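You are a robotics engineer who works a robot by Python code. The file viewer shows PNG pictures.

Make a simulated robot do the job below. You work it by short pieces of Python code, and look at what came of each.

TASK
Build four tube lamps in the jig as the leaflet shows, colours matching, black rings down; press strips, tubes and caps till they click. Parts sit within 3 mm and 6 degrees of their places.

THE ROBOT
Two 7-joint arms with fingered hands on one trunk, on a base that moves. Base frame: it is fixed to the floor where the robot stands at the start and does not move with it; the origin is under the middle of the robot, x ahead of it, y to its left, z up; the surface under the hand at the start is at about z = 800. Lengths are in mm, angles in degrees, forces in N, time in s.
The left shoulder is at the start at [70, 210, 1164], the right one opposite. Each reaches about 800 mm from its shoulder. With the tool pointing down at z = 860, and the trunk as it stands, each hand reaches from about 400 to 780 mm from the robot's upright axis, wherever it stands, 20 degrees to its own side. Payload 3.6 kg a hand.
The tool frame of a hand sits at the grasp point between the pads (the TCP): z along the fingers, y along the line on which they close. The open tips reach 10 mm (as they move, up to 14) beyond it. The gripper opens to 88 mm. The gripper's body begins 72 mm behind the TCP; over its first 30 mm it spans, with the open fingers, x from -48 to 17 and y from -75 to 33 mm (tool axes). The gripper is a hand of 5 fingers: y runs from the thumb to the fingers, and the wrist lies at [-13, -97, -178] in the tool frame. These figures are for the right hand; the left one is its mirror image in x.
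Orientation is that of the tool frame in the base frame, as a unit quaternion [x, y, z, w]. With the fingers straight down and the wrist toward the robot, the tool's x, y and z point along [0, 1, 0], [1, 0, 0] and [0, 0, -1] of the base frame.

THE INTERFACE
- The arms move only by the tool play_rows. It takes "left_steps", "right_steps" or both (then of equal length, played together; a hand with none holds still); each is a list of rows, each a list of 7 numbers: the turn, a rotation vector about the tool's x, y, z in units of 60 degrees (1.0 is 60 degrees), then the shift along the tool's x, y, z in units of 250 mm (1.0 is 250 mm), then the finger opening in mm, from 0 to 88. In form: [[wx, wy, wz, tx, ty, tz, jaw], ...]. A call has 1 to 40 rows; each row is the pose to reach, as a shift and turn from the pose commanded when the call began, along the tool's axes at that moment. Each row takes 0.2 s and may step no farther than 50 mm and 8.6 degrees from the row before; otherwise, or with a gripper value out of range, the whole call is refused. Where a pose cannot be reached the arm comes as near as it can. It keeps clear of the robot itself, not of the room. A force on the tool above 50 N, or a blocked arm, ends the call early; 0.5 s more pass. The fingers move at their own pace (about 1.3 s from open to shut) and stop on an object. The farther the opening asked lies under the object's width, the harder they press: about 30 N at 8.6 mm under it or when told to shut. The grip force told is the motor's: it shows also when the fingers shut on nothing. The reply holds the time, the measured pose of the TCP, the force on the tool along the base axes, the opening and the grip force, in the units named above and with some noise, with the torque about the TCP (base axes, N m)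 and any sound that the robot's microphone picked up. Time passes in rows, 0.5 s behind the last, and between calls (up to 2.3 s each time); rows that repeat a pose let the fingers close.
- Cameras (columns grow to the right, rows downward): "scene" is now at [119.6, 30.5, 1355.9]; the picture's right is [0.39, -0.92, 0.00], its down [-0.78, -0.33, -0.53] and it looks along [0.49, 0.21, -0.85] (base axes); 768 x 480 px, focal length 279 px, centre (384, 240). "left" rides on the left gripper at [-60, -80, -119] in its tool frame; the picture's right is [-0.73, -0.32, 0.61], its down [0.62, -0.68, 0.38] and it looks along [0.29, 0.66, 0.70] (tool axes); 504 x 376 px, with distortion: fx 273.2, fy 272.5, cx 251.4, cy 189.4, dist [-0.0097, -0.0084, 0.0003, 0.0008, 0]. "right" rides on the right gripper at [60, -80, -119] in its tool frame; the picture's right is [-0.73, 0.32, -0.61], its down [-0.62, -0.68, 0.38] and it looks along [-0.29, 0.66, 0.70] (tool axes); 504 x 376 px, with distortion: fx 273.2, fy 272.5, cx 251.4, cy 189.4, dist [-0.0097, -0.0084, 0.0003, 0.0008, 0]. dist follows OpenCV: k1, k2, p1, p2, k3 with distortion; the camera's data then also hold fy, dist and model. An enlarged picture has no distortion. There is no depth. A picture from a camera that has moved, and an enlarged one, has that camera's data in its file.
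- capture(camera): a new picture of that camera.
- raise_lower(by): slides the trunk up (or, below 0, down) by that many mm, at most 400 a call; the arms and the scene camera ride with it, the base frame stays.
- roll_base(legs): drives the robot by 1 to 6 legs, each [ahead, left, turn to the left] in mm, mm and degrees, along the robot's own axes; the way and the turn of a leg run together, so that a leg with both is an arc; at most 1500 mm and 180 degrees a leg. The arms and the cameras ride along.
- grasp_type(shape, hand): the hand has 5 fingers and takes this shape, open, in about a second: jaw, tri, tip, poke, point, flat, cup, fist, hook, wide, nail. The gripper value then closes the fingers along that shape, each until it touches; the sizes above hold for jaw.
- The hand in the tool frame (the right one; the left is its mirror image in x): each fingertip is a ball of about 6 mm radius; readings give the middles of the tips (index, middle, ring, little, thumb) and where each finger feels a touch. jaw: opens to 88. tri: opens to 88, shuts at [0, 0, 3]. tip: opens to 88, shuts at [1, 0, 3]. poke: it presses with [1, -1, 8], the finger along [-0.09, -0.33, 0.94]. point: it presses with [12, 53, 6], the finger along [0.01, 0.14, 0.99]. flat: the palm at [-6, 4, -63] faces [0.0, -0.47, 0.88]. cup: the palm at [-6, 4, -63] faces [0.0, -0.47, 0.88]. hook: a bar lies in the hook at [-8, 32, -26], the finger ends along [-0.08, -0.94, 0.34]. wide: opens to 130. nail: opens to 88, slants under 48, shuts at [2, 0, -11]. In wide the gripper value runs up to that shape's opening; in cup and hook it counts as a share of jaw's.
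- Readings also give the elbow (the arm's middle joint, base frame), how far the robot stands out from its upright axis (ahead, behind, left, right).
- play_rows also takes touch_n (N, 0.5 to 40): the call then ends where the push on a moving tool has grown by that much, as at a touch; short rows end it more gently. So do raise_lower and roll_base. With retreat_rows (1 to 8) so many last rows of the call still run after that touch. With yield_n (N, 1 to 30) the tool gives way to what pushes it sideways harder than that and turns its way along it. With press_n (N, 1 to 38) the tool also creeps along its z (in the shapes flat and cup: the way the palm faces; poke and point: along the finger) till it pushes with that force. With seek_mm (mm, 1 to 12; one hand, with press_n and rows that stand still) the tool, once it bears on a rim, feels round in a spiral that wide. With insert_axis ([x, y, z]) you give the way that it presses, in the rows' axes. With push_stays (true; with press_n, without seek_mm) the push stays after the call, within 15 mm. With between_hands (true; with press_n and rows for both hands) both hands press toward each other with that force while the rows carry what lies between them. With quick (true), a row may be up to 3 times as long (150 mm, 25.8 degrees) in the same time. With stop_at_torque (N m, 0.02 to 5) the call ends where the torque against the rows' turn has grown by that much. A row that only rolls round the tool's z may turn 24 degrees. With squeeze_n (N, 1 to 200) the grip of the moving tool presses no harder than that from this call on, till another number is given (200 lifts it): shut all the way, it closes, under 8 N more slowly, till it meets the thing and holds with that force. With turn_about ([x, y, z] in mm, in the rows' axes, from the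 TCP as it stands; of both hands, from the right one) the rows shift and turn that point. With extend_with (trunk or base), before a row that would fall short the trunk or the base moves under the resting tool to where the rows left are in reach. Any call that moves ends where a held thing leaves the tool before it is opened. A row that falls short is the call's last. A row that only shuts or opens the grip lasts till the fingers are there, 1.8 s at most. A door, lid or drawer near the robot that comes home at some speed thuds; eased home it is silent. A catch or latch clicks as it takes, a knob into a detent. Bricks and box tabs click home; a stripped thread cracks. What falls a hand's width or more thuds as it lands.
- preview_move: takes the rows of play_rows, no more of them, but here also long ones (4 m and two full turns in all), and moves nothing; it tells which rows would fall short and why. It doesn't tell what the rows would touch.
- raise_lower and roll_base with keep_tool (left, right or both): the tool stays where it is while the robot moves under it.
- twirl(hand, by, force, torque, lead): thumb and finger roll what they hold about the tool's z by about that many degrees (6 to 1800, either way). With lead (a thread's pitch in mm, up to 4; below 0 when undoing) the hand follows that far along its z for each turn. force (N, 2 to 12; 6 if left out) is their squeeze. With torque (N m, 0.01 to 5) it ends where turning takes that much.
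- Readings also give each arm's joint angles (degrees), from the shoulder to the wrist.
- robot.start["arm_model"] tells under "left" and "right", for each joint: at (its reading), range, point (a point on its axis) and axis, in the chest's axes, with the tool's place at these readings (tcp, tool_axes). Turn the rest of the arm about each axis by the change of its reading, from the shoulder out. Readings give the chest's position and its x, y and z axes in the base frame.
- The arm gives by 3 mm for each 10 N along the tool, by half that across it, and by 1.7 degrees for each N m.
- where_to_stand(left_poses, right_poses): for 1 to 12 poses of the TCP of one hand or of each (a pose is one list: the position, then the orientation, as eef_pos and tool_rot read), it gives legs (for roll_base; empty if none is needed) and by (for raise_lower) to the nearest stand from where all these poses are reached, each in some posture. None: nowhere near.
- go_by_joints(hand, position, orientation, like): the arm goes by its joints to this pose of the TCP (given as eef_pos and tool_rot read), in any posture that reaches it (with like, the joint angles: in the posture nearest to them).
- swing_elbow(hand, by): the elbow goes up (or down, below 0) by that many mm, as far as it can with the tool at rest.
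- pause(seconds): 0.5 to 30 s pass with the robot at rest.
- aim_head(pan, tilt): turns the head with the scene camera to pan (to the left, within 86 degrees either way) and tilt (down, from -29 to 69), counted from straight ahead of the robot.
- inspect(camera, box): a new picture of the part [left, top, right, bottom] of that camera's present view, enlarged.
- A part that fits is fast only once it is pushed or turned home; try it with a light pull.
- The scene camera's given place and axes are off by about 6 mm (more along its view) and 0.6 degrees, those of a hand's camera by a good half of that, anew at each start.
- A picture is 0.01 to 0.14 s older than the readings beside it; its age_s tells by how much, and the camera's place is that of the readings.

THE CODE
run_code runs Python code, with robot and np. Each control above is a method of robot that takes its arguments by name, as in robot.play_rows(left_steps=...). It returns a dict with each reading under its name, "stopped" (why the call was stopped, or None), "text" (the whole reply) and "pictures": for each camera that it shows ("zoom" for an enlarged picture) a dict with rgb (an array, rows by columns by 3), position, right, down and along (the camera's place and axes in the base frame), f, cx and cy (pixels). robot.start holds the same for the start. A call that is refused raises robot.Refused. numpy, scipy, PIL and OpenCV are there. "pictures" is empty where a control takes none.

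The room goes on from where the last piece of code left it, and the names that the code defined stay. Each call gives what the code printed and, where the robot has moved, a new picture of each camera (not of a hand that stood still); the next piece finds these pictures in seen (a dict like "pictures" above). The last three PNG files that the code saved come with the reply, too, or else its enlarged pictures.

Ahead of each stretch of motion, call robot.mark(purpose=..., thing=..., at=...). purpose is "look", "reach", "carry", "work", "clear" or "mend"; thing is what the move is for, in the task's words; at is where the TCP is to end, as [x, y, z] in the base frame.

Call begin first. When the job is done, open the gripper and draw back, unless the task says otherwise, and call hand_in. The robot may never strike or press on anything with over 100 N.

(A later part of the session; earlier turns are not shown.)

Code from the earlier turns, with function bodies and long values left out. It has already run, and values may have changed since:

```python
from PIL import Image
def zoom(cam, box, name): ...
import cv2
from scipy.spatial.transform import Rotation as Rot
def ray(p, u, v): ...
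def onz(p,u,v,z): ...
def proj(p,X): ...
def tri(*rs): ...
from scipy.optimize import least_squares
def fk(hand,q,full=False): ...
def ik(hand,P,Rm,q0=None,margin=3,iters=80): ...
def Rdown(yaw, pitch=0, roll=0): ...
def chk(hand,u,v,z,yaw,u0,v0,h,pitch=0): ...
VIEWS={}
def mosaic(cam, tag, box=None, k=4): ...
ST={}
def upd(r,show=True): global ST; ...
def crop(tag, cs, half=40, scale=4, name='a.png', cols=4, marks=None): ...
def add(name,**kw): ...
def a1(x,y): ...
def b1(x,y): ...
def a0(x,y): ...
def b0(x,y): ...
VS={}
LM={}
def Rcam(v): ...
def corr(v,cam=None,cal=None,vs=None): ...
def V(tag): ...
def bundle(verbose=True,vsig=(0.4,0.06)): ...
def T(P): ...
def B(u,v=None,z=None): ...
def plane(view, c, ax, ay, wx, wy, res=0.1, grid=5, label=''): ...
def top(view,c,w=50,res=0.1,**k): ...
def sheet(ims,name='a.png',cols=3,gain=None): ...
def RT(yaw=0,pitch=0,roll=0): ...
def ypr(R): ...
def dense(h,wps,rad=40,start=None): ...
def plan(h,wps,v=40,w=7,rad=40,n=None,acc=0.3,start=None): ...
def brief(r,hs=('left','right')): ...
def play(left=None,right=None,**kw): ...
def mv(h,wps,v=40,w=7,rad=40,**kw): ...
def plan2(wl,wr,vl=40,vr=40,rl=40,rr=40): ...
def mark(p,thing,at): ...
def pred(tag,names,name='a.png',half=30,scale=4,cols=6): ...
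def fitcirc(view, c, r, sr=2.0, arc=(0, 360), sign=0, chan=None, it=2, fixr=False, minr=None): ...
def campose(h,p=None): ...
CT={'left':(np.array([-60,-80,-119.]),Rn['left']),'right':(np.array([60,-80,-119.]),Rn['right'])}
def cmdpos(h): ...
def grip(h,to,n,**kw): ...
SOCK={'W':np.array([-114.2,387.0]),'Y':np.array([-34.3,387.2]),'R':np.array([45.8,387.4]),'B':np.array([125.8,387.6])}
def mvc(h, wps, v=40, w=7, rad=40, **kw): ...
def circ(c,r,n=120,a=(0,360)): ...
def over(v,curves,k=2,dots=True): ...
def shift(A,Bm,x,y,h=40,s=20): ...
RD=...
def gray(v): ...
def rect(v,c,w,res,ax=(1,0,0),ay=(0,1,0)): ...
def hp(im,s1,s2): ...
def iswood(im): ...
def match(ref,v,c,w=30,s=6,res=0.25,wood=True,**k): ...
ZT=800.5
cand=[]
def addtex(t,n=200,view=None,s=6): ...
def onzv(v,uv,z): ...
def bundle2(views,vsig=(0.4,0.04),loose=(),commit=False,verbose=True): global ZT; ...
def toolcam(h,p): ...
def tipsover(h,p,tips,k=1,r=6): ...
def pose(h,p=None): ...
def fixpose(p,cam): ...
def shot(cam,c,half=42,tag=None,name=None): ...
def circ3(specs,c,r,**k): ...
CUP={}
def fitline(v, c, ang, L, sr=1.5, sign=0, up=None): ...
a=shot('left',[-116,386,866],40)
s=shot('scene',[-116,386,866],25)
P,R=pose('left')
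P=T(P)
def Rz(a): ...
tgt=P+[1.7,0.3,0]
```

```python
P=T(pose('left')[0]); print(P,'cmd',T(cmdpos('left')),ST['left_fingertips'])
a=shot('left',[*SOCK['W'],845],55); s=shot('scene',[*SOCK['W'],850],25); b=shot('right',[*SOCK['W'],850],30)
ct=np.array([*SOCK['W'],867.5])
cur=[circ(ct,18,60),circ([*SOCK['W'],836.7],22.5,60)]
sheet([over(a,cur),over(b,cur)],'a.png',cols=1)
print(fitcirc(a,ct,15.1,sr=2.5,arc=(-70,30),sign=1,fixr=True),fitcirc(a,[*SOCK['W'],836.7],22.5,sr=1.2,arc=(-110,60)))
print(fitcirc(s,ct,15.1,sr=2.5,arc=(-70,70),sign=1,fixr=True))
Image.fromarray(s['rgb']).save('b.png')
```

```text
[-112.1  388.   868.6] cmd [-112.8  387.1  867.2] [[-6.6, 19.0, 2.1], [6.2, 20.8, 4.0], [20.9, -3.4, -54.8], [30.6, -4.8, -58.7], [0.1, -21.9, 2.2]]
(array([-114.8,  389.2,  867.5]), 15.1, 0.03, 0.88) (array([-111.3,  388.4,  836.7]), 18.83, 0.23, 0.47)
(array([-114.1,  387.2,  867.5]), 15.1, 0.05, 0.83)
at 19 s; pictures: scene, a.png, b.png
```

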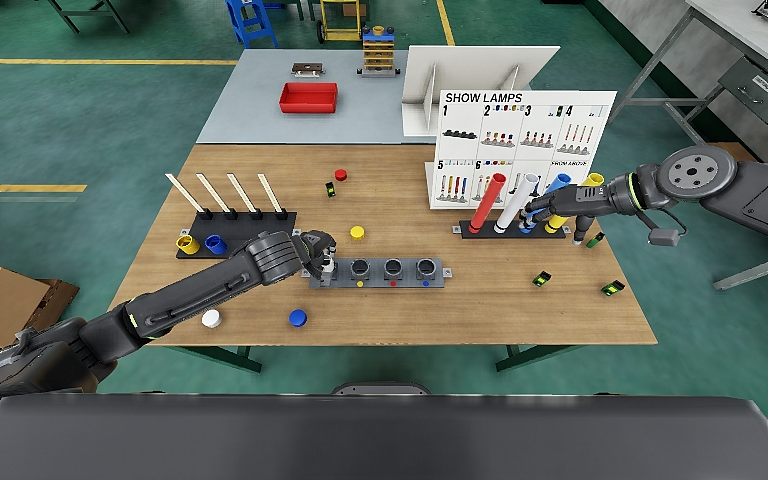

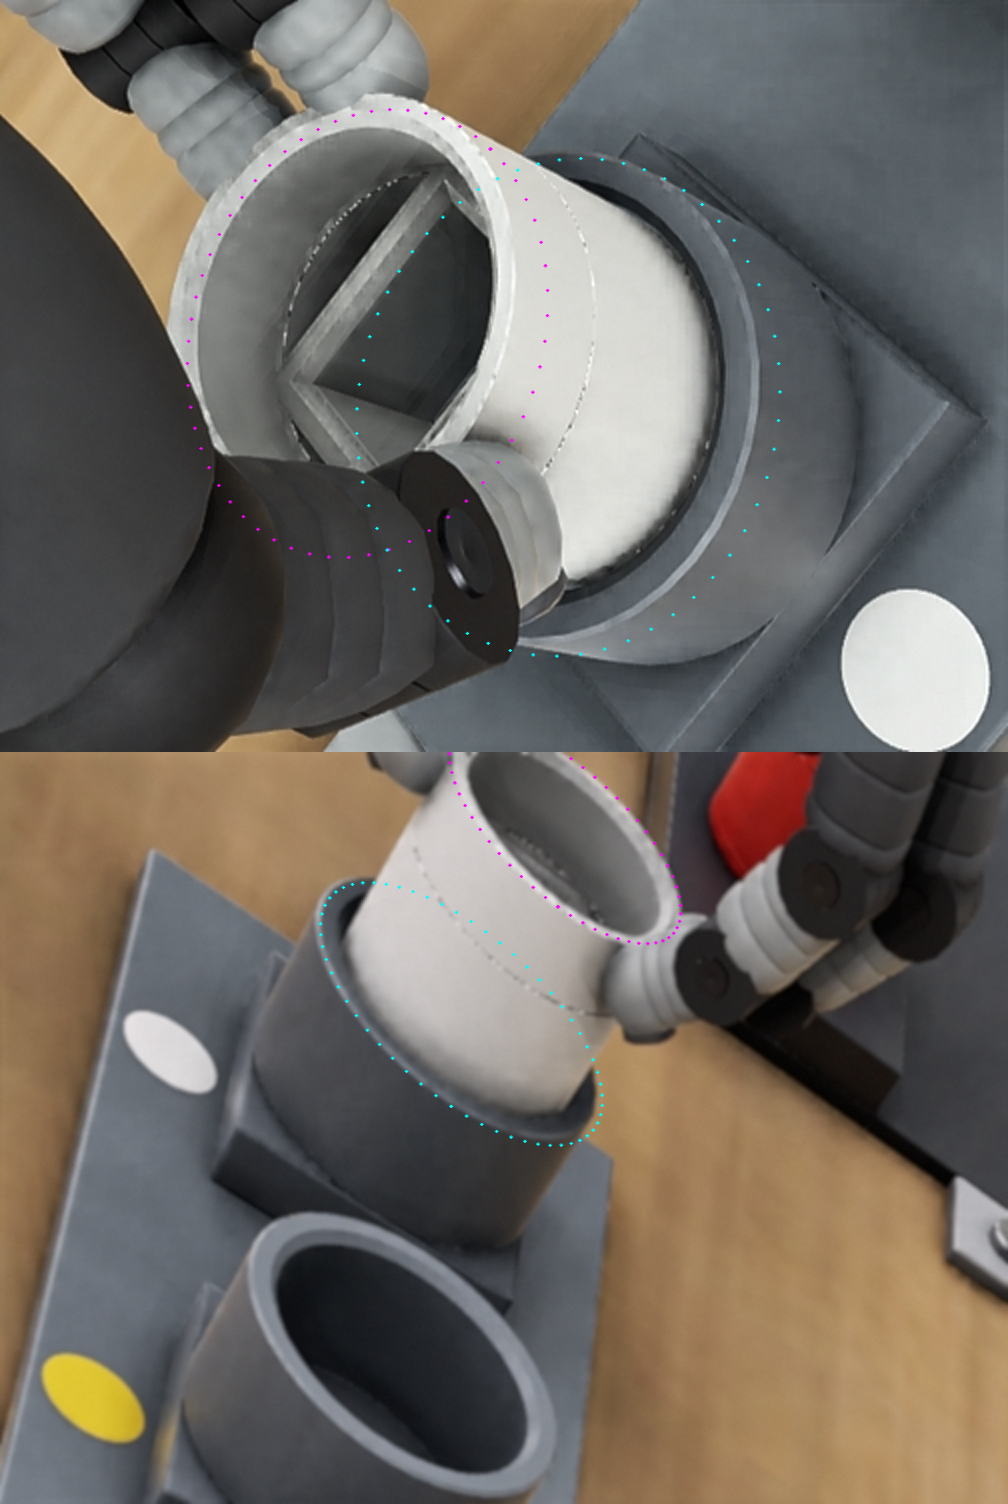

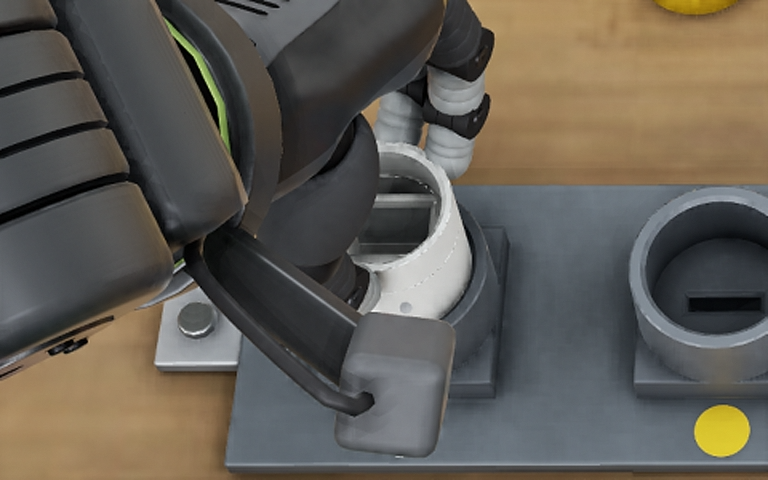

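```python
REF=V('s1')
def resect(cam,tag=None,k=3,box=None,verbose=True):
    box=box or ([110,0,504,376] if cam=='left' else [0,0,394,376])
    tag=tag or 'tmp_'+cam
    p=fixpose(mosaic(cam,tag,box,k=k),cam); VIEWS[tag]=p; VS.pop(tag,None); d=np.zeros(6); lite={a:b for a,b in p.items() if a!='rgb'}
    for it in range(2):
        v=corr(p,vs=d); X=[];UV=[]
        for sc,u,v_ in cand:
            m=match(REF,v,[u,v_,ZT],s=6 if it==0 else 3)
            if m and m[2]>0.85: X.append([u,v_]); UV.append(proj(v,B(u+m[0],v_+m[1],ZT))[0])
        X=np.array(X); UV=np.array(UV)
        if len(X)<4: print('resect: few matches',len(X)); return None
        f=lambda x: np.r_[((T(onzv(corr(lite,vs=x),UV,ZT))[:,:2]-X)/[0.25,0.12]).ravel(),x/[1.5,1.5,1.5,.15,.15,.15]]
        o=least_squares(f,d,loss='soft_l1'); d=o.x
    VS[tag]=d; v=corr(p,vs=d); tc=toolcam(cam,lite)
    R=Rcam(v)@Rcam(tc).T; P=v['position']-R@tc['position']
    if verbose: print(cam,'true',T(P),np.round(ypr(R),2).tolist(),'n',len(X),'rms',np.round(np.sqrt((f(d)[:-6]**2).mean()),2),'| reading',T(np.array(ST[cam+'_eef_pos'])),'cam',T(campose(cam)[0]),'cmd',T(cmdpos(cam)))
    return P,R,d
o=resect('left'); o2=resect('right')
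for t,h in (('l3m','left'),('l2','left'),('r2','right')):
    v=V(t); tc=toolcam(h,{'cam':h}); R=Rcam(v)@Rcam(tc).T; print(t,'true',T(v['position']-R@tc['position']),np.round(ypr(R),2).tolist(),'reading',T(np.array(RD[t][0])))
Image.fromarray(VIEWS['tmp_left']['rgb'][::2,::2]).save('a.png')
```

```text
left true [-111.8  386.7  867.9] [-16.94, -0.16, 0.11] n 52 rms 0.64 | reading [-112.3  388.1  868.8] cam [-111.5  388.   867.8] cmd [-112.8  387.1  867.2]
right true [335.5 379.9 999.4] [65.01, 0.24, 0.25] n 124 rms 0.76 | reading [335.6 379.1 999.2] cam [335.1 379.  998.2] cmd [335.6 379.4 998.9]
l3m true [-113.5  384.9  881.3] [-15.04, 0.03, 0.1] reading [-113.1  384.3  881.6]
l2 true [-328.4  449.3  896.7] [-15.01, -0.01, 0.06] reading [-328.5  449.3  897.6]
r2 true [334.9 379.7 999.1] [65.04, 0.23, 0.19] reading [334.4 379.4 998.7]
at 19 s; pictures: scene, a.png
```

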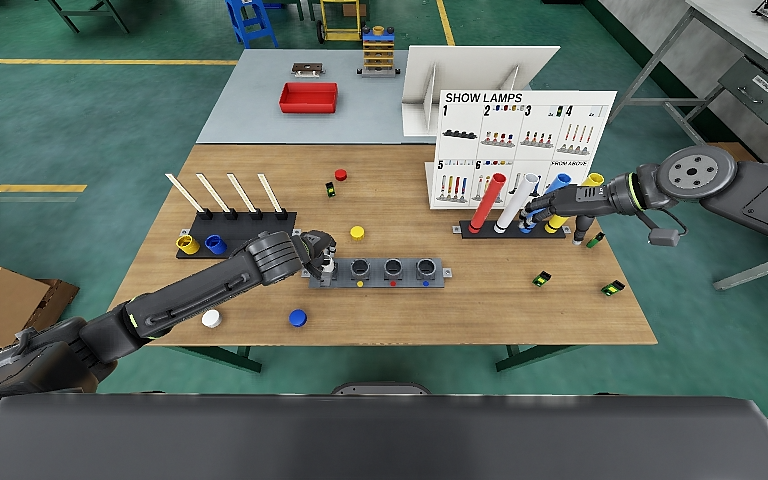

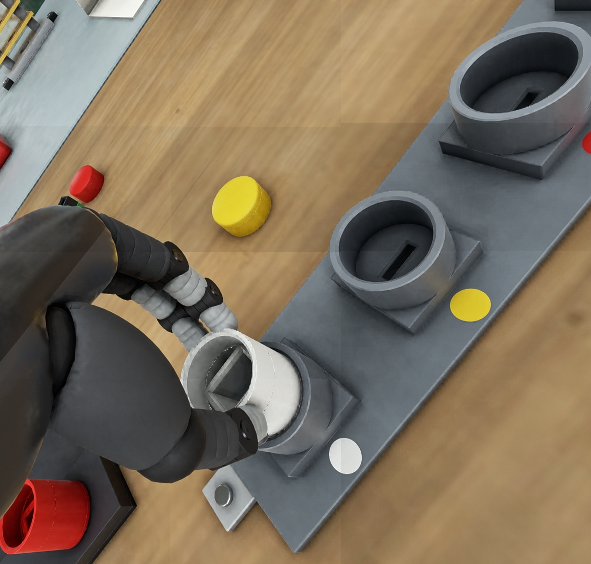

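```python
def rel(h,d,n=None,v=5,R=None,jaw=None,**kw):
    P,R0=pose(h); return mv(h,[(T(P)+np.array(d,float),R,jaw)],v=v,**kw)
r=rel('left',[-0.3,-0.6,-22],v=5,touch_n=5)
```

```text
left: uvz [-111.8  385.   850.7] ypr [-16.96, -0.02, 0.07] F [ 1.5 -0.6  1.6] M [0.03, -0.0, -0.01] open 30.3 grip 11.0 q [21.0, 46.0, -57.0, 121.0, 14.0, -65.0, 50.0] elbow [-400.6  136.9 1046.6]
t 21.1 stopped stopped in row 8 (left hand): the force on the tool changed by as much as was asked; the commanded pose now lies on the row's line, as far along as the tool got chest [  16.5  -32.  1254.5] {'left_touch': [[-6.3, 15.9, 3.0], [8.0, 17.3, 3.3], None, None, [-0.7, -16.0, 1.8]], "left joints allow a turn about the tool's z of": [230.0, -20.0], 'stopped in row 8 (left hand)': "the force on the tool changed by as much as was asked; the commanded pose now lies on the row's line, as far along as the tool got"}
at 21 s; pictures: scene, left
```

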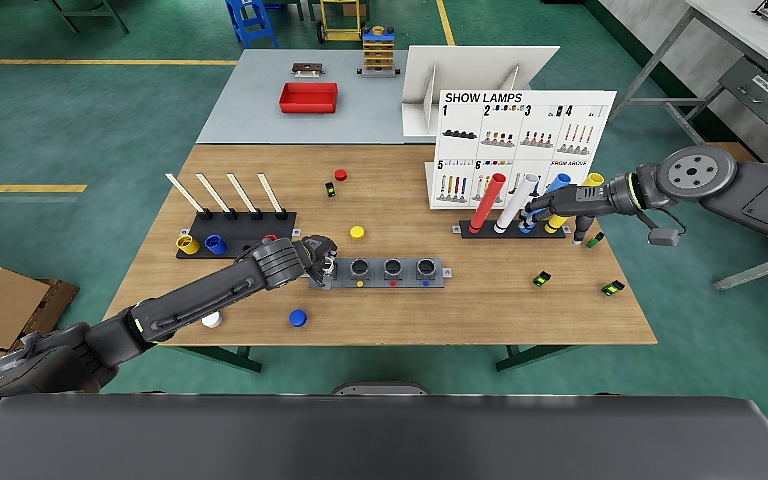

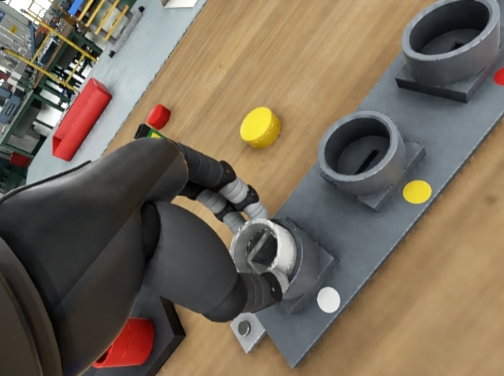

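```python
TRUE={}
def locate(cam,**k):
    o=resect(cam,**k)
    TRUE[cam]=(ST['time'],o)
    return o
def shot2(cam,c,half=42,tag=None,name=None):
    shot(cam,c,half,tag='tmp_shot',name=name); p=VIEWS['tmp_shot']
    d=TRUE[cam][1][2] if cam in TRUE and TRUE[cam][0]==ST['time'] and TRUE[cam][1] is not None else None
    if tag: VIEWS[tag]=p; VS[tag]=d
    return corr(p,vs=d)
locate('left'); locate('right')
c=[*SOCK['W'],849.5]
a=shot2('left',c,45); s=shot2('scene',c,25); b=shot2('right',c,30); y=shot2('left',[*SOCK['Y'],822],45); ys=shot2('scene',[*SOCK['Y'],822],20)
print('rim',circ3([(a,dict(arc=(-70,30))),(s,dict(arc=(-70,70))),(b,dict(arc=(-60,70)))],c,15.1,sr=1.5,fixr=True,sign=1))
print('floor',circ3([(y,dict(arc=(60,170))),(ys,dict(arc=(30,150)))],[*SOCK['Y'],814],18.35,sr=2,fixr=True,sign=-1))
print('yaw',fitline(a,[c[0]+2,c[1]+7,835.5],0,12,sign=1))
sheet([a['rgb'],b['rgb'],top(y,[*SOCK['Y'],814],w=44),top(ys,[*SOCK['Y'],814],w=44)],cols=2,gain=0.7)
```

```text
left true [-112.1  386.   850.9] [-16.96, -0.09, 0.12] n 38 rms 0.69 | reading [-111.7  384.6  850.5] cam [-112.3  386.2  851.4] cmd [-112.9  386.2  850. ]
right true [336.  380.  999.1] [65.01, 0.26, 0.27] n 111 rms 0.75 | reading [336.  379.2 999. ] cam [335.5 379.1 997.9] cmd [335.6 379.4 998.9]
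rim (array([-114.4,  387.2,  850.8]), [0.3, 0.2, 0.5], [([-114.8, 387.8], 15.1, 0.04, 0.94), ([-114.6, 387.6], 15.1, 0.05, 0.83), ([-117.4, 388.2], 15.1, 0.07, 0.91)])
floor (array([-34.7, 386.7, 815.8]), [0.1, 0.1], [([-34.2, 388.0], 18.35, 0.08, 0.65), ([-34.8, 387.5], 18.35, 0.04, 1.0)])
yaw (0.78, -1.79, 0.45)
at 21 s; pictures: scene, a.png
```

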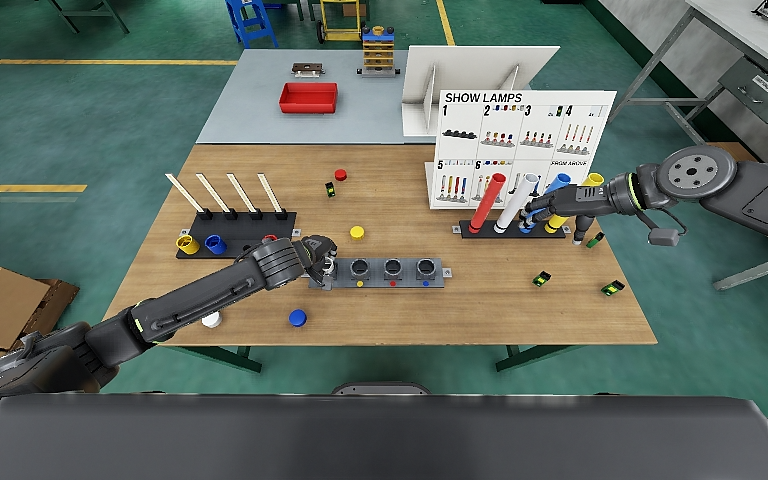

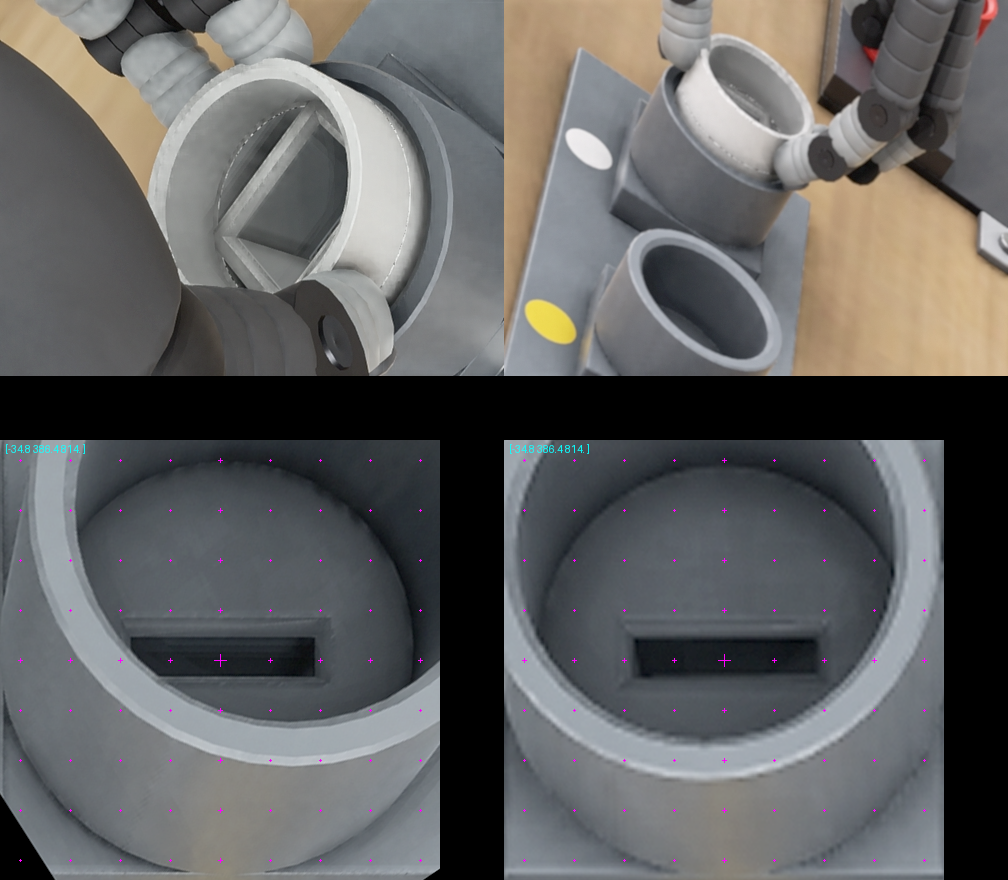

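```python
def here(h): return T(cmdpos(h))
def fetch_cup(n):
    names=dict(W='white',Y='yellow',R='red',B='blue'); c=here('left'); g=np.array([CUP[n][0],CUP[n][1]+0.6,845.3])
    mark('clear','end cap',[c[0],c[1],880])
    play(left=[[0,0,0,0,0,0,54.]])
    mark('reach',names[n]+' end cap',g)
    mvc('left',[([c[0],c[1],900],None,54),([g[0],g[1],900],RT(-15),54),(g,RT(-15),52)],v=[25,48,20],rad=[25,30])
    o=locate('left'); print('cup-tcp',CUP[n]-T(o[0]))
fetch_cup('Y')
a=shot2('left',CUP['Y']-[0,0,8],60,name='a.png')
```

```text
left: uvz [-112.3  385.1  850.3] ypr [-16.95, -0.04, 0.07] F [-0.1  0.4  0.1] M [-0.02, -0.01, -0.01] open 52.5 grip 0.0 q [21.0, 46.0, -57.0, 121.0, 14.0, -65.0, 50.0] elbow [-400.4  138.7 1045.5]
t 22.8 stopped None chest [  16.2  -31.8 1254.5] {'left_mean force': [-0.11, -0.52, 0.37], 'right_mean force': [0.02, 0.09, -0.1], "left joints allow a turn about the tool's z of": [230.0, -20.0]} 
left: uvz [-469.4  453.5  843.8] ypr [-14.95, -0.19, 0.06] F [-1.4  0.2  0.5] M [-0.01, -0.03, 0.0] open 52.2 grip 0.1 q [22.0, 72.0, -46.0, 76.0, 96.0, -30.0, -28.0] elbow [-479.4  100.6 1154.1]
t 26.2 stopped None chest [  13.8  -31.2 1254.4] {"left joints allow a turn about the tool's z of": [60.0, 0.0]} 
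left true [-468.9  452.9  844.1] [-14.94, -0.13, 0.09] n 5 rms 0.3 | reading [-469.3  453.4  843.7] cam [-469.5  453.7  844. ] cmd [-469.2  453.3  845. ]
cup-tcp [-0.4 -1.3  4.4]
at 26 s; pictures: scene, left, a.png
```

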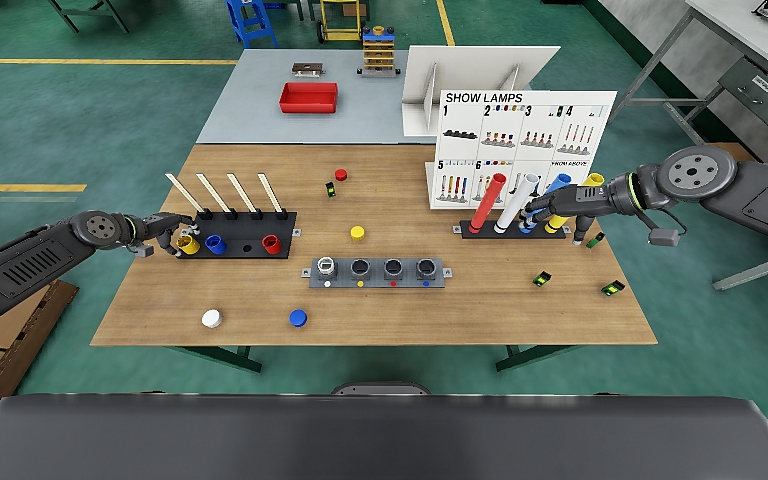

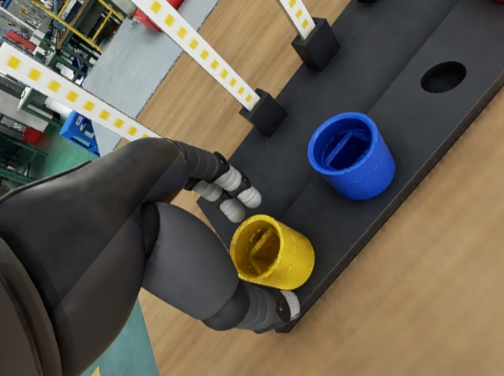

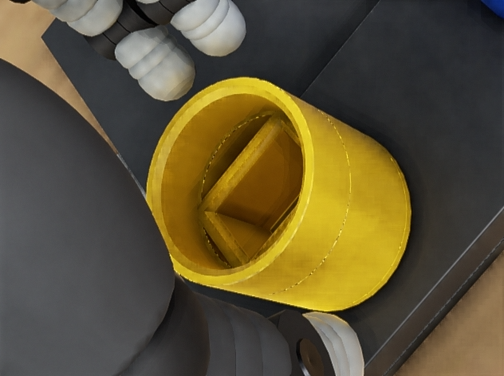

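```python
def toolrow(h,d,jaw,Rw=None):
    R=pose(h)[1]; w=np.zeros(3) if Rw is None else np.degrees(Rot.from_matrix(R.T@Rw@R).as_rotvec())/60
    return [*map(float,w),*map(float,R.T@B(np.array(d,float))/250),float(jaw)]
def grip_at(h,d,j0,to,n,**kw):
    r=play(**{h:[toolrow(h,d,j0),toolrow(h,d,to)]},squeeze_n=n,**kw); print('tips',ST[h+'_fingertips']); return r
NAMES=dict(W='white',Y='yellow',R='red',B='blue')
def carry_cup(n,yaw=-15):
    mark('carry',NAMES[n]+' end cap',[*SOCK[n],849]); c=here('left'); t=SOCK[n]+[1.0,0.5]
    mvc('left',[([c[0],c[1],912],RT(-15)),([*t,912],RT(yaw)),([*t,875],)],v=[22,48,16],rad=[25,22])
def measure_cup(n):
    P=T(locate('left')[0]); locate('right',verbose=False); c=P+[-1,0.5,2]
    a=shot2('left',c-[0,0,18],58); s=shot2('scene',c-[0,0,18],25); b=shot2('right',c-[0,0,18],45)
    ft=circ3([(a,dict(arc=(-110,10))),(b,dict(arc=(-60,60)))],c-[0,0,35],18,sr=3,fixr=True,it=3); print('foot',ft)
    tp=circ3([(a,dict(arc=(-70,30))),(b,dict(arc=(-60,70)))],ft[0]+[0,0,34.6],15.1,sr=1.5,fixr=True,sign=1); print('top',tp)
    pc=tp[0]-[0,0,14]; yw=fitline(a,pc+[1,7,0],0,12,sign=1,sr=1.2); print('yaw',yw,'foot-socket',ft[0][:2]-SOCK[n])
    cur=[circ(tp[0],18,60),circ(ft[0],18,60),circ([*SOCK[n],836.7],22.5,60)]
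    sheet([over(a,cur,k=1.5),over(b,cur,k=1.5),s['rgb'],top(a,pc,w=40)],cols=2)
    return P,ft[0],tp[0],yw[1]
grip_at('left',[-0.2,-1.2,2.2],48,20,12)
carry_cup('Y')
M=measure_cup('Y')
```

```text
left: uvz [-469.3  452.4  846.3] ypr [-14.95, -0.15, 0.13] F [-0.8 -0.1 -0.9] M [0.0, -0.04, 0.03] open 28.3 grip 11.7 q [22.0, 72.0, -46.0, 77.0, 96.0, -29.0, -27.0] elbow [-480.2  102.7 1157. ]
t 27.7 stopped None chest [  13.8  -31.2 1254.4] {'left_touch': [[-5.5, 17.2, 2.9], [6.0, 16.9, 2.5], None, None, [-0.3, -17.2, 1.8]], "left joints allow a turn about the tool's z of": [60.0, 0.0]} 
tips [[-7.7, 19.8, 2.7], [8.2, 19.5, 3.5], [20.8, -5.6, -51.8], [30.2, -7.1, -56.8], [-0.1, -20.9, 2.2]]
left: uvz [-34.3 385.8 879. ] ypr [-15.31, -0.13, -0.16] F [ 0.1 -0.1  0.7] M [0.0, 0.05, 0.0] open 28.3 grip 11.9 q [39.0, 37.0, -76.0, 121.0, 14.0, -77.0, 65.0] elbow [-355.2  210.1 1055.9]
t 32.4 stopped None chest [  16.6  -32.2 1254.8] {'left_touch': [[-6.2, 17.1, 2.8], [4.8, 17.7, 2.5], None, None, [0.3, -18.6, 1.6]], "left joints allow a turn about the tool's z of": [230.0, 0.0]} 
left true [-34.  384.6 879. ] [-15.29, -0.13, -0.15] n 54 rms 0.61 | reading [-34.2 386.1 879.2] cam [-34.8 384.6 878.3] cmd [-34.  385.7 876.9]
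foot (array([-34.2, 385.1, 844. ]), [1.4, 1.4], [([-33.3, 382.4], 18.0, 0.05, 0.97), ([-32.6, 385.9], 18.0, 0.24, 0.45)])
top (array([-34.3, 385.3, 877.5]), [1.6, 1.6], [([-33.4, 382.6], 15.1, 0.06, 0.44), ([-34.4, 386.5], 15.1, 0.31, 0.23)])
yaw (0.55, -0.89, 0.01) foot-socket [ 0.5 -1.3]
at 32 s; pictures: scene, left, a.png
```

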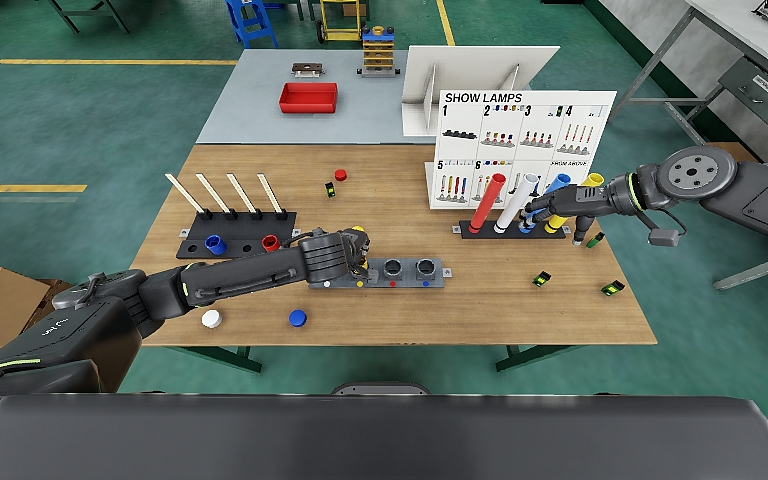

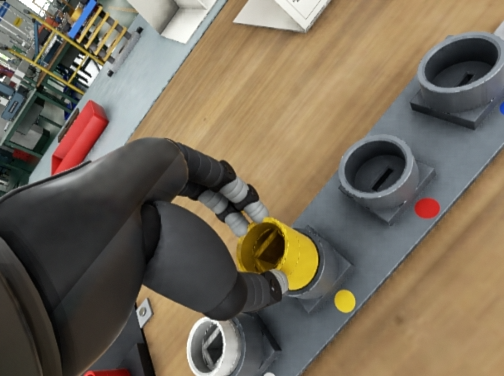

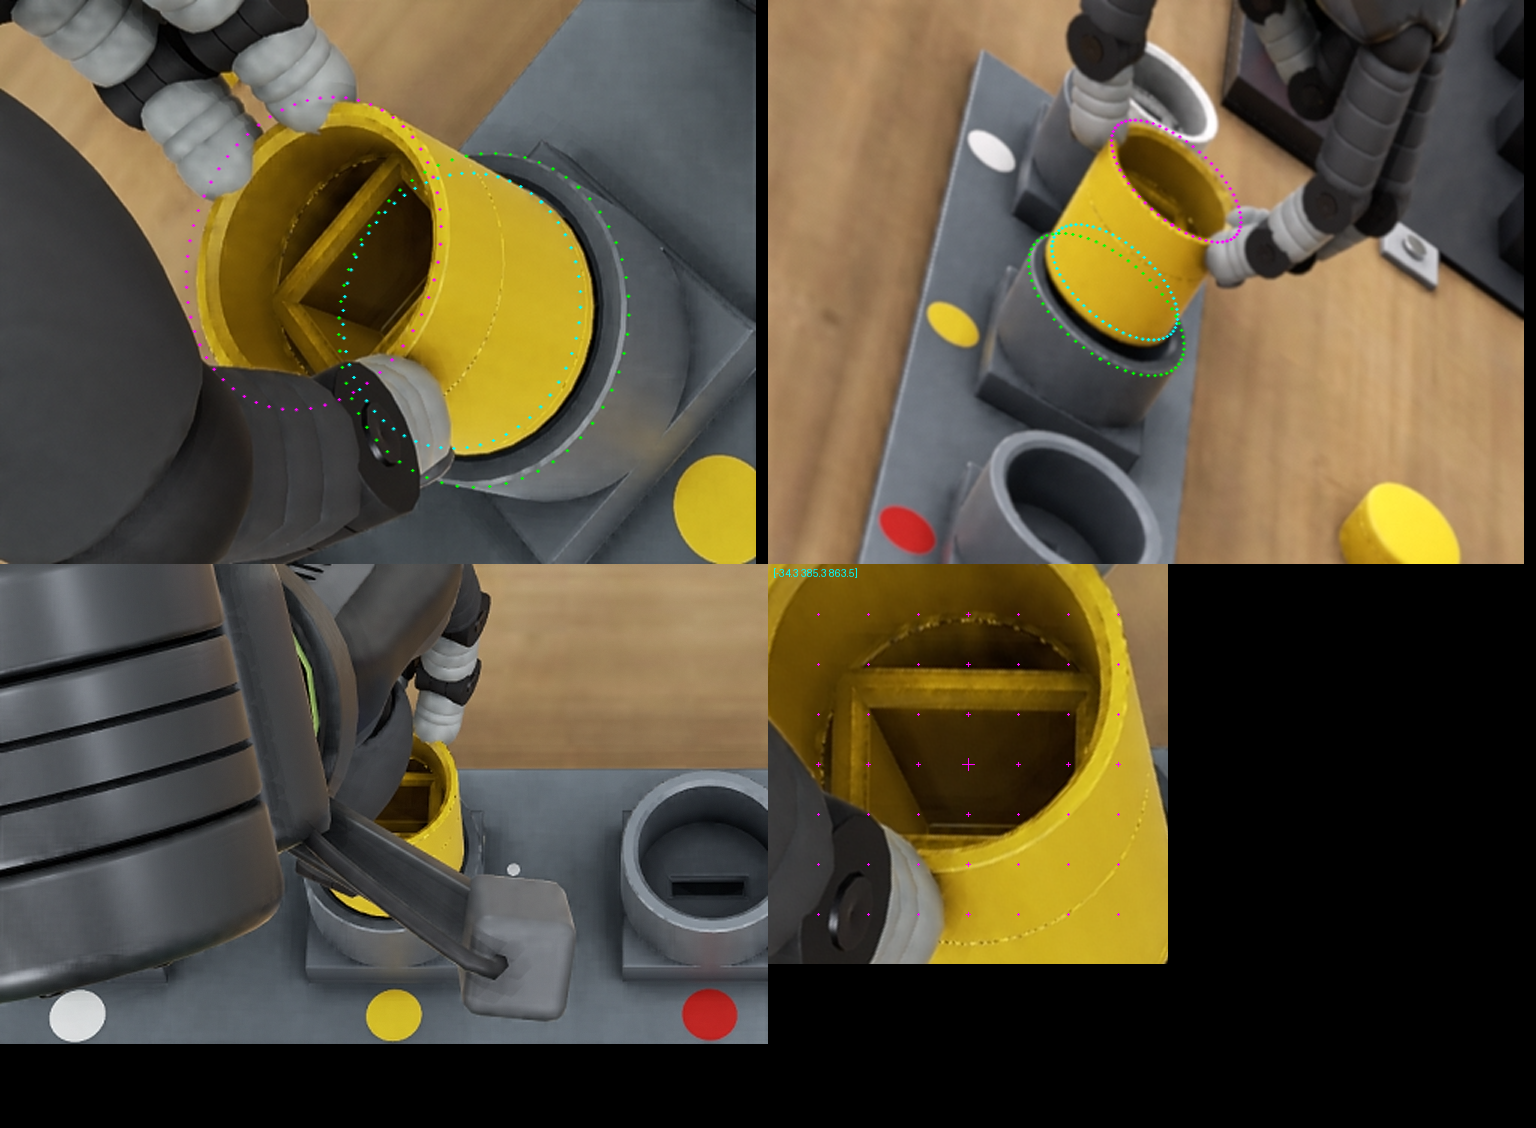

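```python
def colmask_sign(n): return {'W':(1,1,1),'Y':(1,1,-2),'R':(2,-1,-1),'B':(-1,-1,2)}[n]
P=M[0]; a=shot2('left',P-[0,0,20],58); b=shot2('right',P-[0,0,20],35); s=shot2('scene',P-[0,0,20],25)
for z in (840,842):
    ft=circ3([(a,dict(arc=(-110,10))),(b,dict(arc=(-60,60)))],[-34.5,386,z],17.5,sr=4,fixr=True,it=4,sign=-1,chan=colmask_sign('Y')); print('foot',ft)
tp=circ3([(a,dict(arc=[(100,170)])),(b,dict(arc=(120,230)))],ft[0]+[0,0,35],18,sr=3,fixr=True,it=4,sign=-1,chan=colmask_sign('Y')); print('top',tp)
cur=[circ(ft[0]+[0,0,35],18,60),circ(ft[0],17.5,60),circ([*SOCK['Y'],836.7],22.5,60)]
sheet([over(a,cur,k=1.5),over(b,cur,k=1.5)],cols=2)
```

```text
foot (array([-33.8, 384.3, 841.2]), [0.3, 0.3], [([-34.0, 384.7], 17.5, 0.08, 0.93), ([-35.8, 385.0], 17.5, 0.18, 0.72)])
foot (array([-33.8, 384.2, 841.3]), [0.1, 0.1], [([-33.7, 383.7], 17.5, 0.05, 1.0), ([-32.9, 384.1], 17.5, 0.16, 0.68)])
top (array([-34.1, 384.6, 876.3]), [0.1, 0.1], [([-34.1, 384.5], 18.0, 0.01, 0.88), ([-34.3, 384.7], 18.0, 0.1, 0.76)])
at 32 s; pictures: a.png
```

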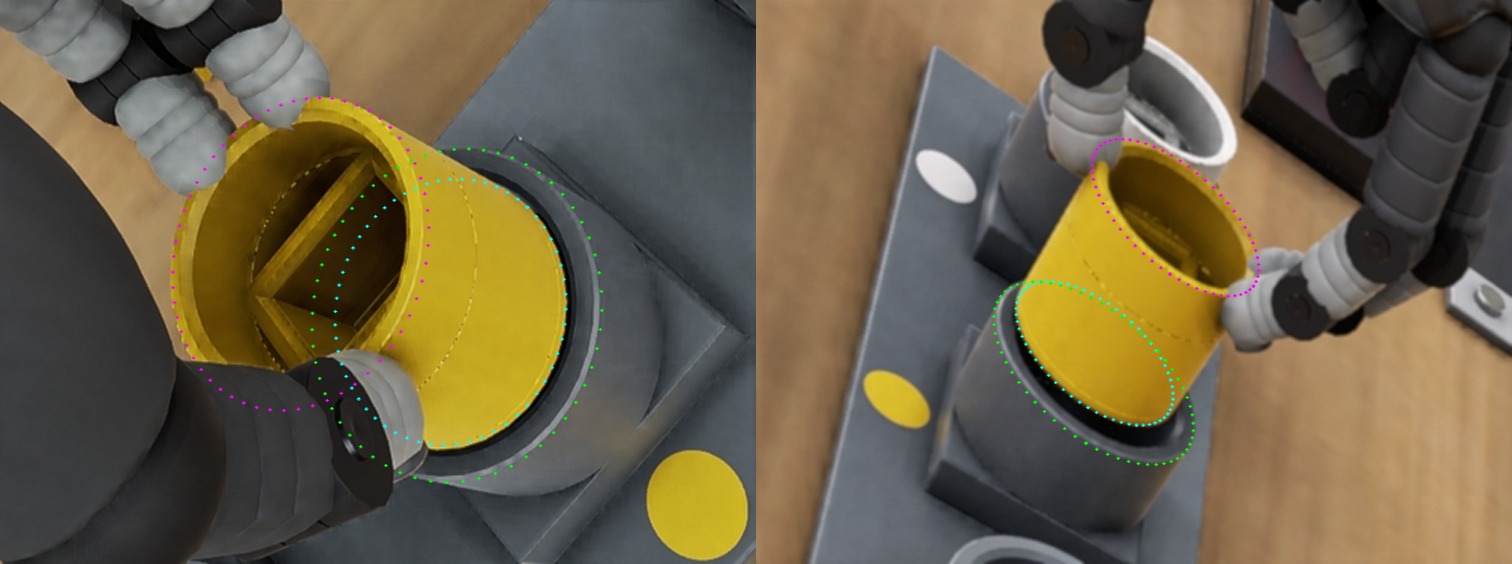

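```python
def seat_cup(d,dyaw,foot_z):
    P,R=pose('left'); P=T(P); t=P+[d[0],d[1],0]
    return mv('left',[(t-[0,0,min(2,foot_z-838.5)],Rz(dyaw)@R),(t-[0,0,foot_z-815.8+4],)],v=5,rad=1,touch_n=5)
r=seat_cup((-0.9,1.9),0.9,841.3)
```

```text
left: uvz [-36.  386.8 852.4] ypr [-14.23, -0.03, -0.1] F [1.4 0.5 1.3] M [0.04, -0.01, 0.0] open 29.3 grip 12.0 q [38.0, 36.0, -77.0, 117.0, 11.0, -74.0, 67.0] elbow [-352.2  206.8 1050.2]
t 34.9 stopped stopped in row 10 (left hand): the force on the tool changed by as much as was asked; the commanded pose now lies on the row's line, as far along as the tool got chest [  16.9  -32.2 1255.1] {'left_touch': [[-5.3, 15.3, 3.2], [4.3, 15.9, 3.5], None, None, [-0.9, -18.2, 2.3]], "left joints allow a turn about the tool's z of": [230.0, -10.0], 'stopped in row 10 (left hand)': "the force on the tool changed by as much as was asked; the commanded pose now lies on the row's line, as far along as the tool got"}
at 35 s; pictures: scene, left
```

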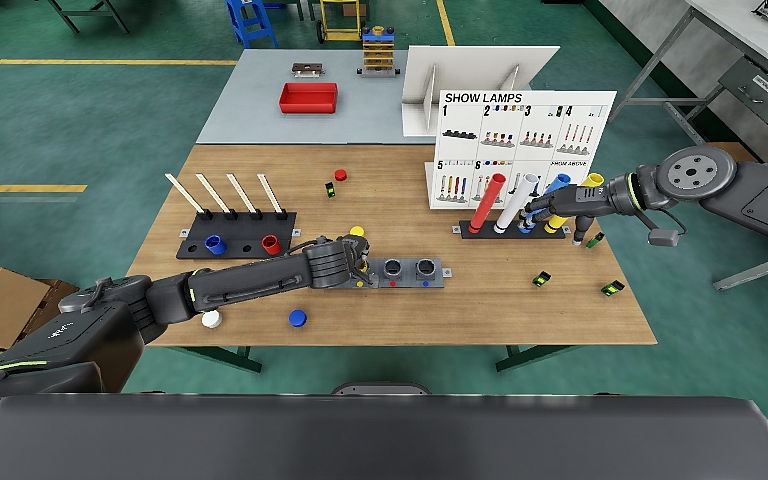

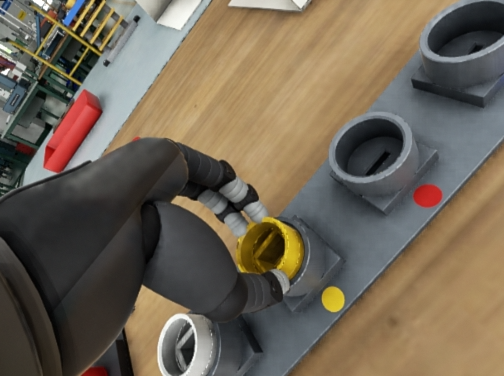

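```python
def inhand_cup(n,tag=''):
    P,R=pose('left'); P=T(P); a=shot('left',P-[0,0,10],50)
    o=[fitcirc(a,P+[0,0,z],18,sr=3,arc=(90,170),it=4,sign=-1,chan=colmask_sign(n),fixr=True) for z in (0,)][0]
    print(tag,'rim centre in the TCP plane, from TCP',o[0]-P,o[1:]); return a
def fetch_cup(n,z=844.0):
    c=here('left'); g=np.array([CUP[n][0],CUP[n][1],z])
    mark('clear','end cap',[c[0],c[1],880])
    play(left=[[0,0,0,0,0,0,54.]])
    mark('reach',NAMES[n]+' end cap',g)
    mvc('left',[([c[0],c[1],900],None,54),([g[0],g[1],900],RT(-15),54),(g,RT(-15),52)],v=[25,48,20],rad=[25,30])
    o=locate('left'); print('cup-tcp',CUP[n]-T(o[0] if o else pose('left')[0]))
fetch_cup('R')
a=inhand_cup('R','open'); Image.fromarray(a['rgb']).save('a.png')
```

```text
left: uvz [-36.4 387.5 852.6] ypr [-14.26, -0.04, -0.03] F [-0.3  0.1 -0.3] M [0.02, -0.01, -0.01] open 53.3 grip 0.1 q [38.0, 36.0, -77.0, 117.0, 11.0, -74.0, 67.0] elbow [-352.3  207.5 1051.6]
t 36.8 stopped None chest [  16.6  -32.2 1255.2] {'left_mean force': [0.2, -0.24, 0.45], 'right_mean force': [0.0, 0.04, 0.04], "left joints allow a turn about the tool's z of": [230.0, -10.0]} 
left: uvz [-260.3  450.9  845.4] ypr [-14.89, 0.13, -0.07] F [-0.3 -0.1 -0.3] M [0.03, -0.0, 0.0] open 51.8 grip 0.0 q [40.0, 65.0, -72.0, 106.0, 35.0, -38.0, 45.0] elbow [-462.7  142.  1141.8]
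t 39.8 stopped None chest [  16.   -31.4 1252.3] {"left joints allow a turn about the tool's z of": [20.0, -50.0]} 
left true [-260.2  450.1  845.8] [-14.91, 0.06, -0.1] n 30 rms 0.59 | reading [-260.   451.   845.3] cam [-261.   450.8  845.9] cmd [-259.2  451.8  844.1]
cup-tcp [0.7 1.4 3.1]
open rim centre in the TCP plane, from TCP [-0.3  4.1  0. ] (18.0, 0.04, 0.93)
at 40 s; pictures: scene, left, a.png
```

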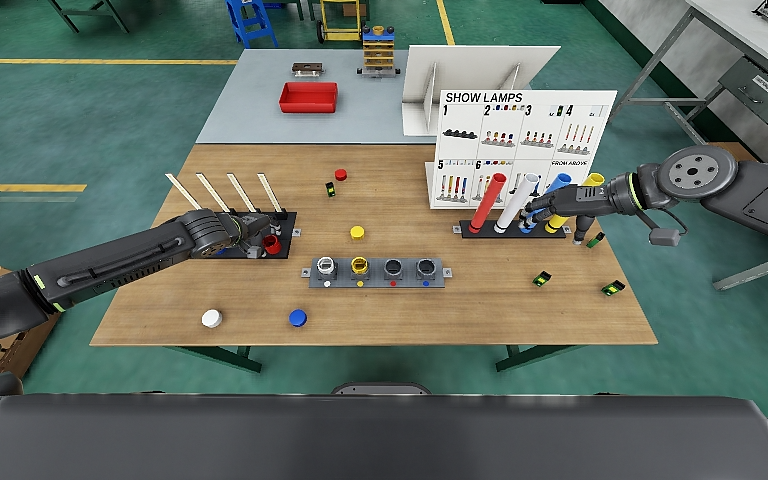

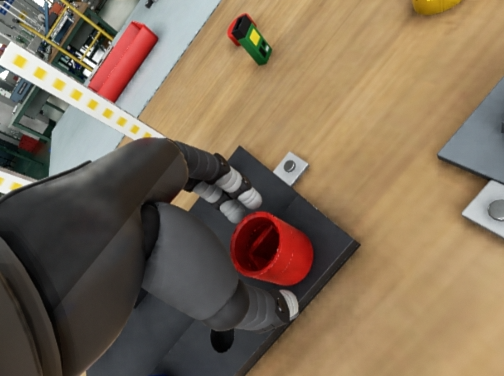

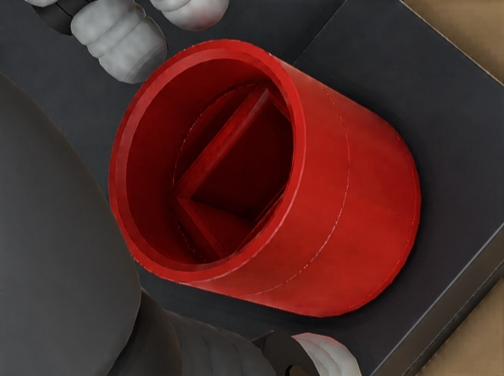

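```python
for n in 'RB':
    rows=plan('left',[([-260,451,912],RT(-15)),([*SOCK[n],912],),([*SOCK[n],848],)],v=48,rad=25)
    print(n,robot.preview_move(left_steps=rows)['text'].split('\nleft fing')[0])
grip_at('left',[0.6,1.2,-0.7],48,20,10)
a=inhand_cup('R','shut'); Image.fromarray(a['rgb']).save('a.png')
```

```text
R every row is in reach
B every row is in reach
left: uvz [-259.9  451.1  843.8] ypr [-14.89, 0.16, -0.15] F [-0.3 -0.2  0.2] M [-0.01, 0.0, 0.0] open 29.0 grip 10.1 q [40.0, 65.0, -72.0, 105.0, 35.0, -38.0, 45.0] elbow [-460.   144.6 1139.4]
t 41.5 stopped None chest [  16.   -31.4 1252.3] {'left_touch': [[-6.1, 16.2, 2.2], [6.5, 16.2, 2.9], None, None, [-0.3, -18.8, 1.3]], "left joints allow a turn about the tool's z of": [20.0, -50.0]} 
tips [[-8.1, 19.9, 2.7], [6.6, 18.7, 2.8], [21.6, -5.8, -51.7], [30.6, -5.9, -55.9], [0.0, -22.4, 1.8]]
shut rim centre in the TCP plane, from TCP [-1.7  3.7  0. ] (18.0, 0.04, 0.7)
at 42 s; pictures: scene, left, a.png
```

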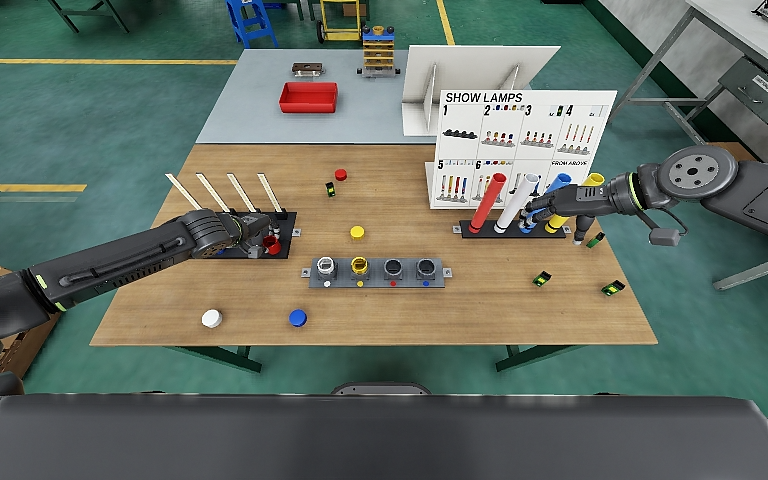

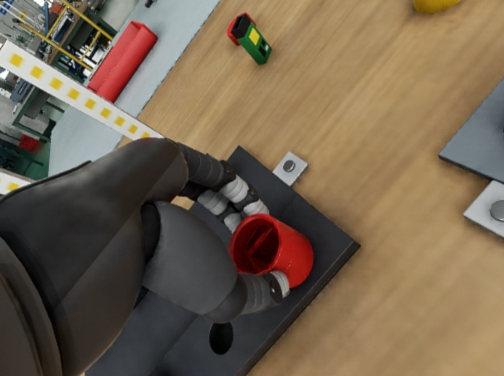

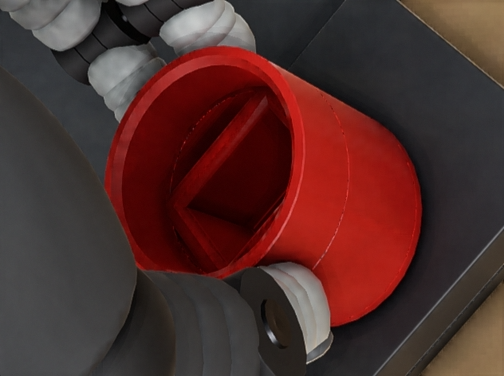

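```python
def carry_cup(n,yaw=-15):
    mark('carry',NAMES[n]+' end cap',[*SOCK[n],848]); c=here('left'); t=SOCK[n]+[0.5,1.0]
    mvc('left',[([c[0],c[1],c[2]+12],RT(-15)),([c[0],c[1],912],),([*t,912],RT(yaw)),([*t,874],)],v=[8,24,48,16],rad=[0,25,22])
def measure_cup(n):
    P=T(locate('left')[0]); locate('right',verbose=False); ch=colmask_sign(n)
    a=shot2('left',P-[0,0,18],58); b=shot2('right',P-[0,0,18],42)
    best=None
    for z in (-30,-33,-36):
        ft=circ3([(a,dict(arc=(-110,10))),(b,dict(arc=(-60,60)))],P+[-0.5,0,z],17.5,sr=4,fixr=True,it=4,sign=-1,chan=ch)
        if best is None or max(ft[1])<max(best[1]): best=ft
    ft=circ3([(a,dict(arc=(-110,10))),(b,dict(arc=(-60,60)))],best[0],17.5,sr=2,fixr=True,it=3,sign=-1,chan=ch); print('foot',ft)
    tp=circ3([(a,dict(arc=(100,170))),(b,dict(arc=(120,230)))],ft[0]+[0,0,35],18,sr=3,fixr=True,it=4,sign=-1,chan=ch); print('top',tp)
    pc=tp[0]-[0,0,14]; yw=fitline(a,pc+[1,7,0],0,12,sign=1,sr=1.2); print('yaw',yw,'foot-socket',ft[0][:2]-SOCK[n],'top-tcp',tp[0]-P)
    cur=[circ(tp[0],18,60),circ(ft[0],17.5,60),circ([*SOCK[n],836.7],22.5,60)]
    sheet([over(a,cur,k=1.3),over(b,cur,k=1.3),top(a,pc,w=40)],cols=3)
    return P,ft[0],tp[0],yw[1]
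carry_cup('R')
M=measure_cup('R')
```

```text
left: uvz [ 44.4 385.7 875.2] ypr [-15.37, 0.15, 0.0] F [-0.5 -0.3 -0.3] M [0.02, -0.02, 0.02] open 28.7 grip 10.1 q [67.0, 21.0, -106.0, 112.0, 22.0, -75.0, 92.0] elbow [-276.   310.5 1133.6]
t 45.1 stopped None chest [  16.3  -30.3 1255.8] {'left_touch': [[-6.4, 16.3, 3.4], [5.8, 16.2, 3.1], None, None, [-0.1, -18.1, 2.4]], "left joints allow a turn about the tool's z of": [70.0, -100.0]} 
left true [ 44.1 385.8 875.3] [-15.32, 0.03, -0.01] n 33 rms 0.57 | reading [ 44.3 385.2 874.9] cam [ 44.7 387.4 876. ] cmd [ 45.3 387.2 873.9]
foot (array([ 44.6, 385.3, 844.6]), [0.1, 0.1], [([44.7, 385.2], 17.5, 0.05, 1.0), ([44.6, 385.4], 17.5, 0.11, 0.82)])
top (array([ 44.8, 385.4, 880.1]), [0.2, 0.2], [([44.8, 385.5], 18.0, 0.05, 0.62), ([44.0, 385.7], 18.0, 0.15, 0.65)])
yaw (-0.04, -1.39, 0.04) foot-socket [-0.6 -1.1] top-tcp [ 0.7 -0.4  4.8]
at 45 s; pictures: scene, left, a.png
```

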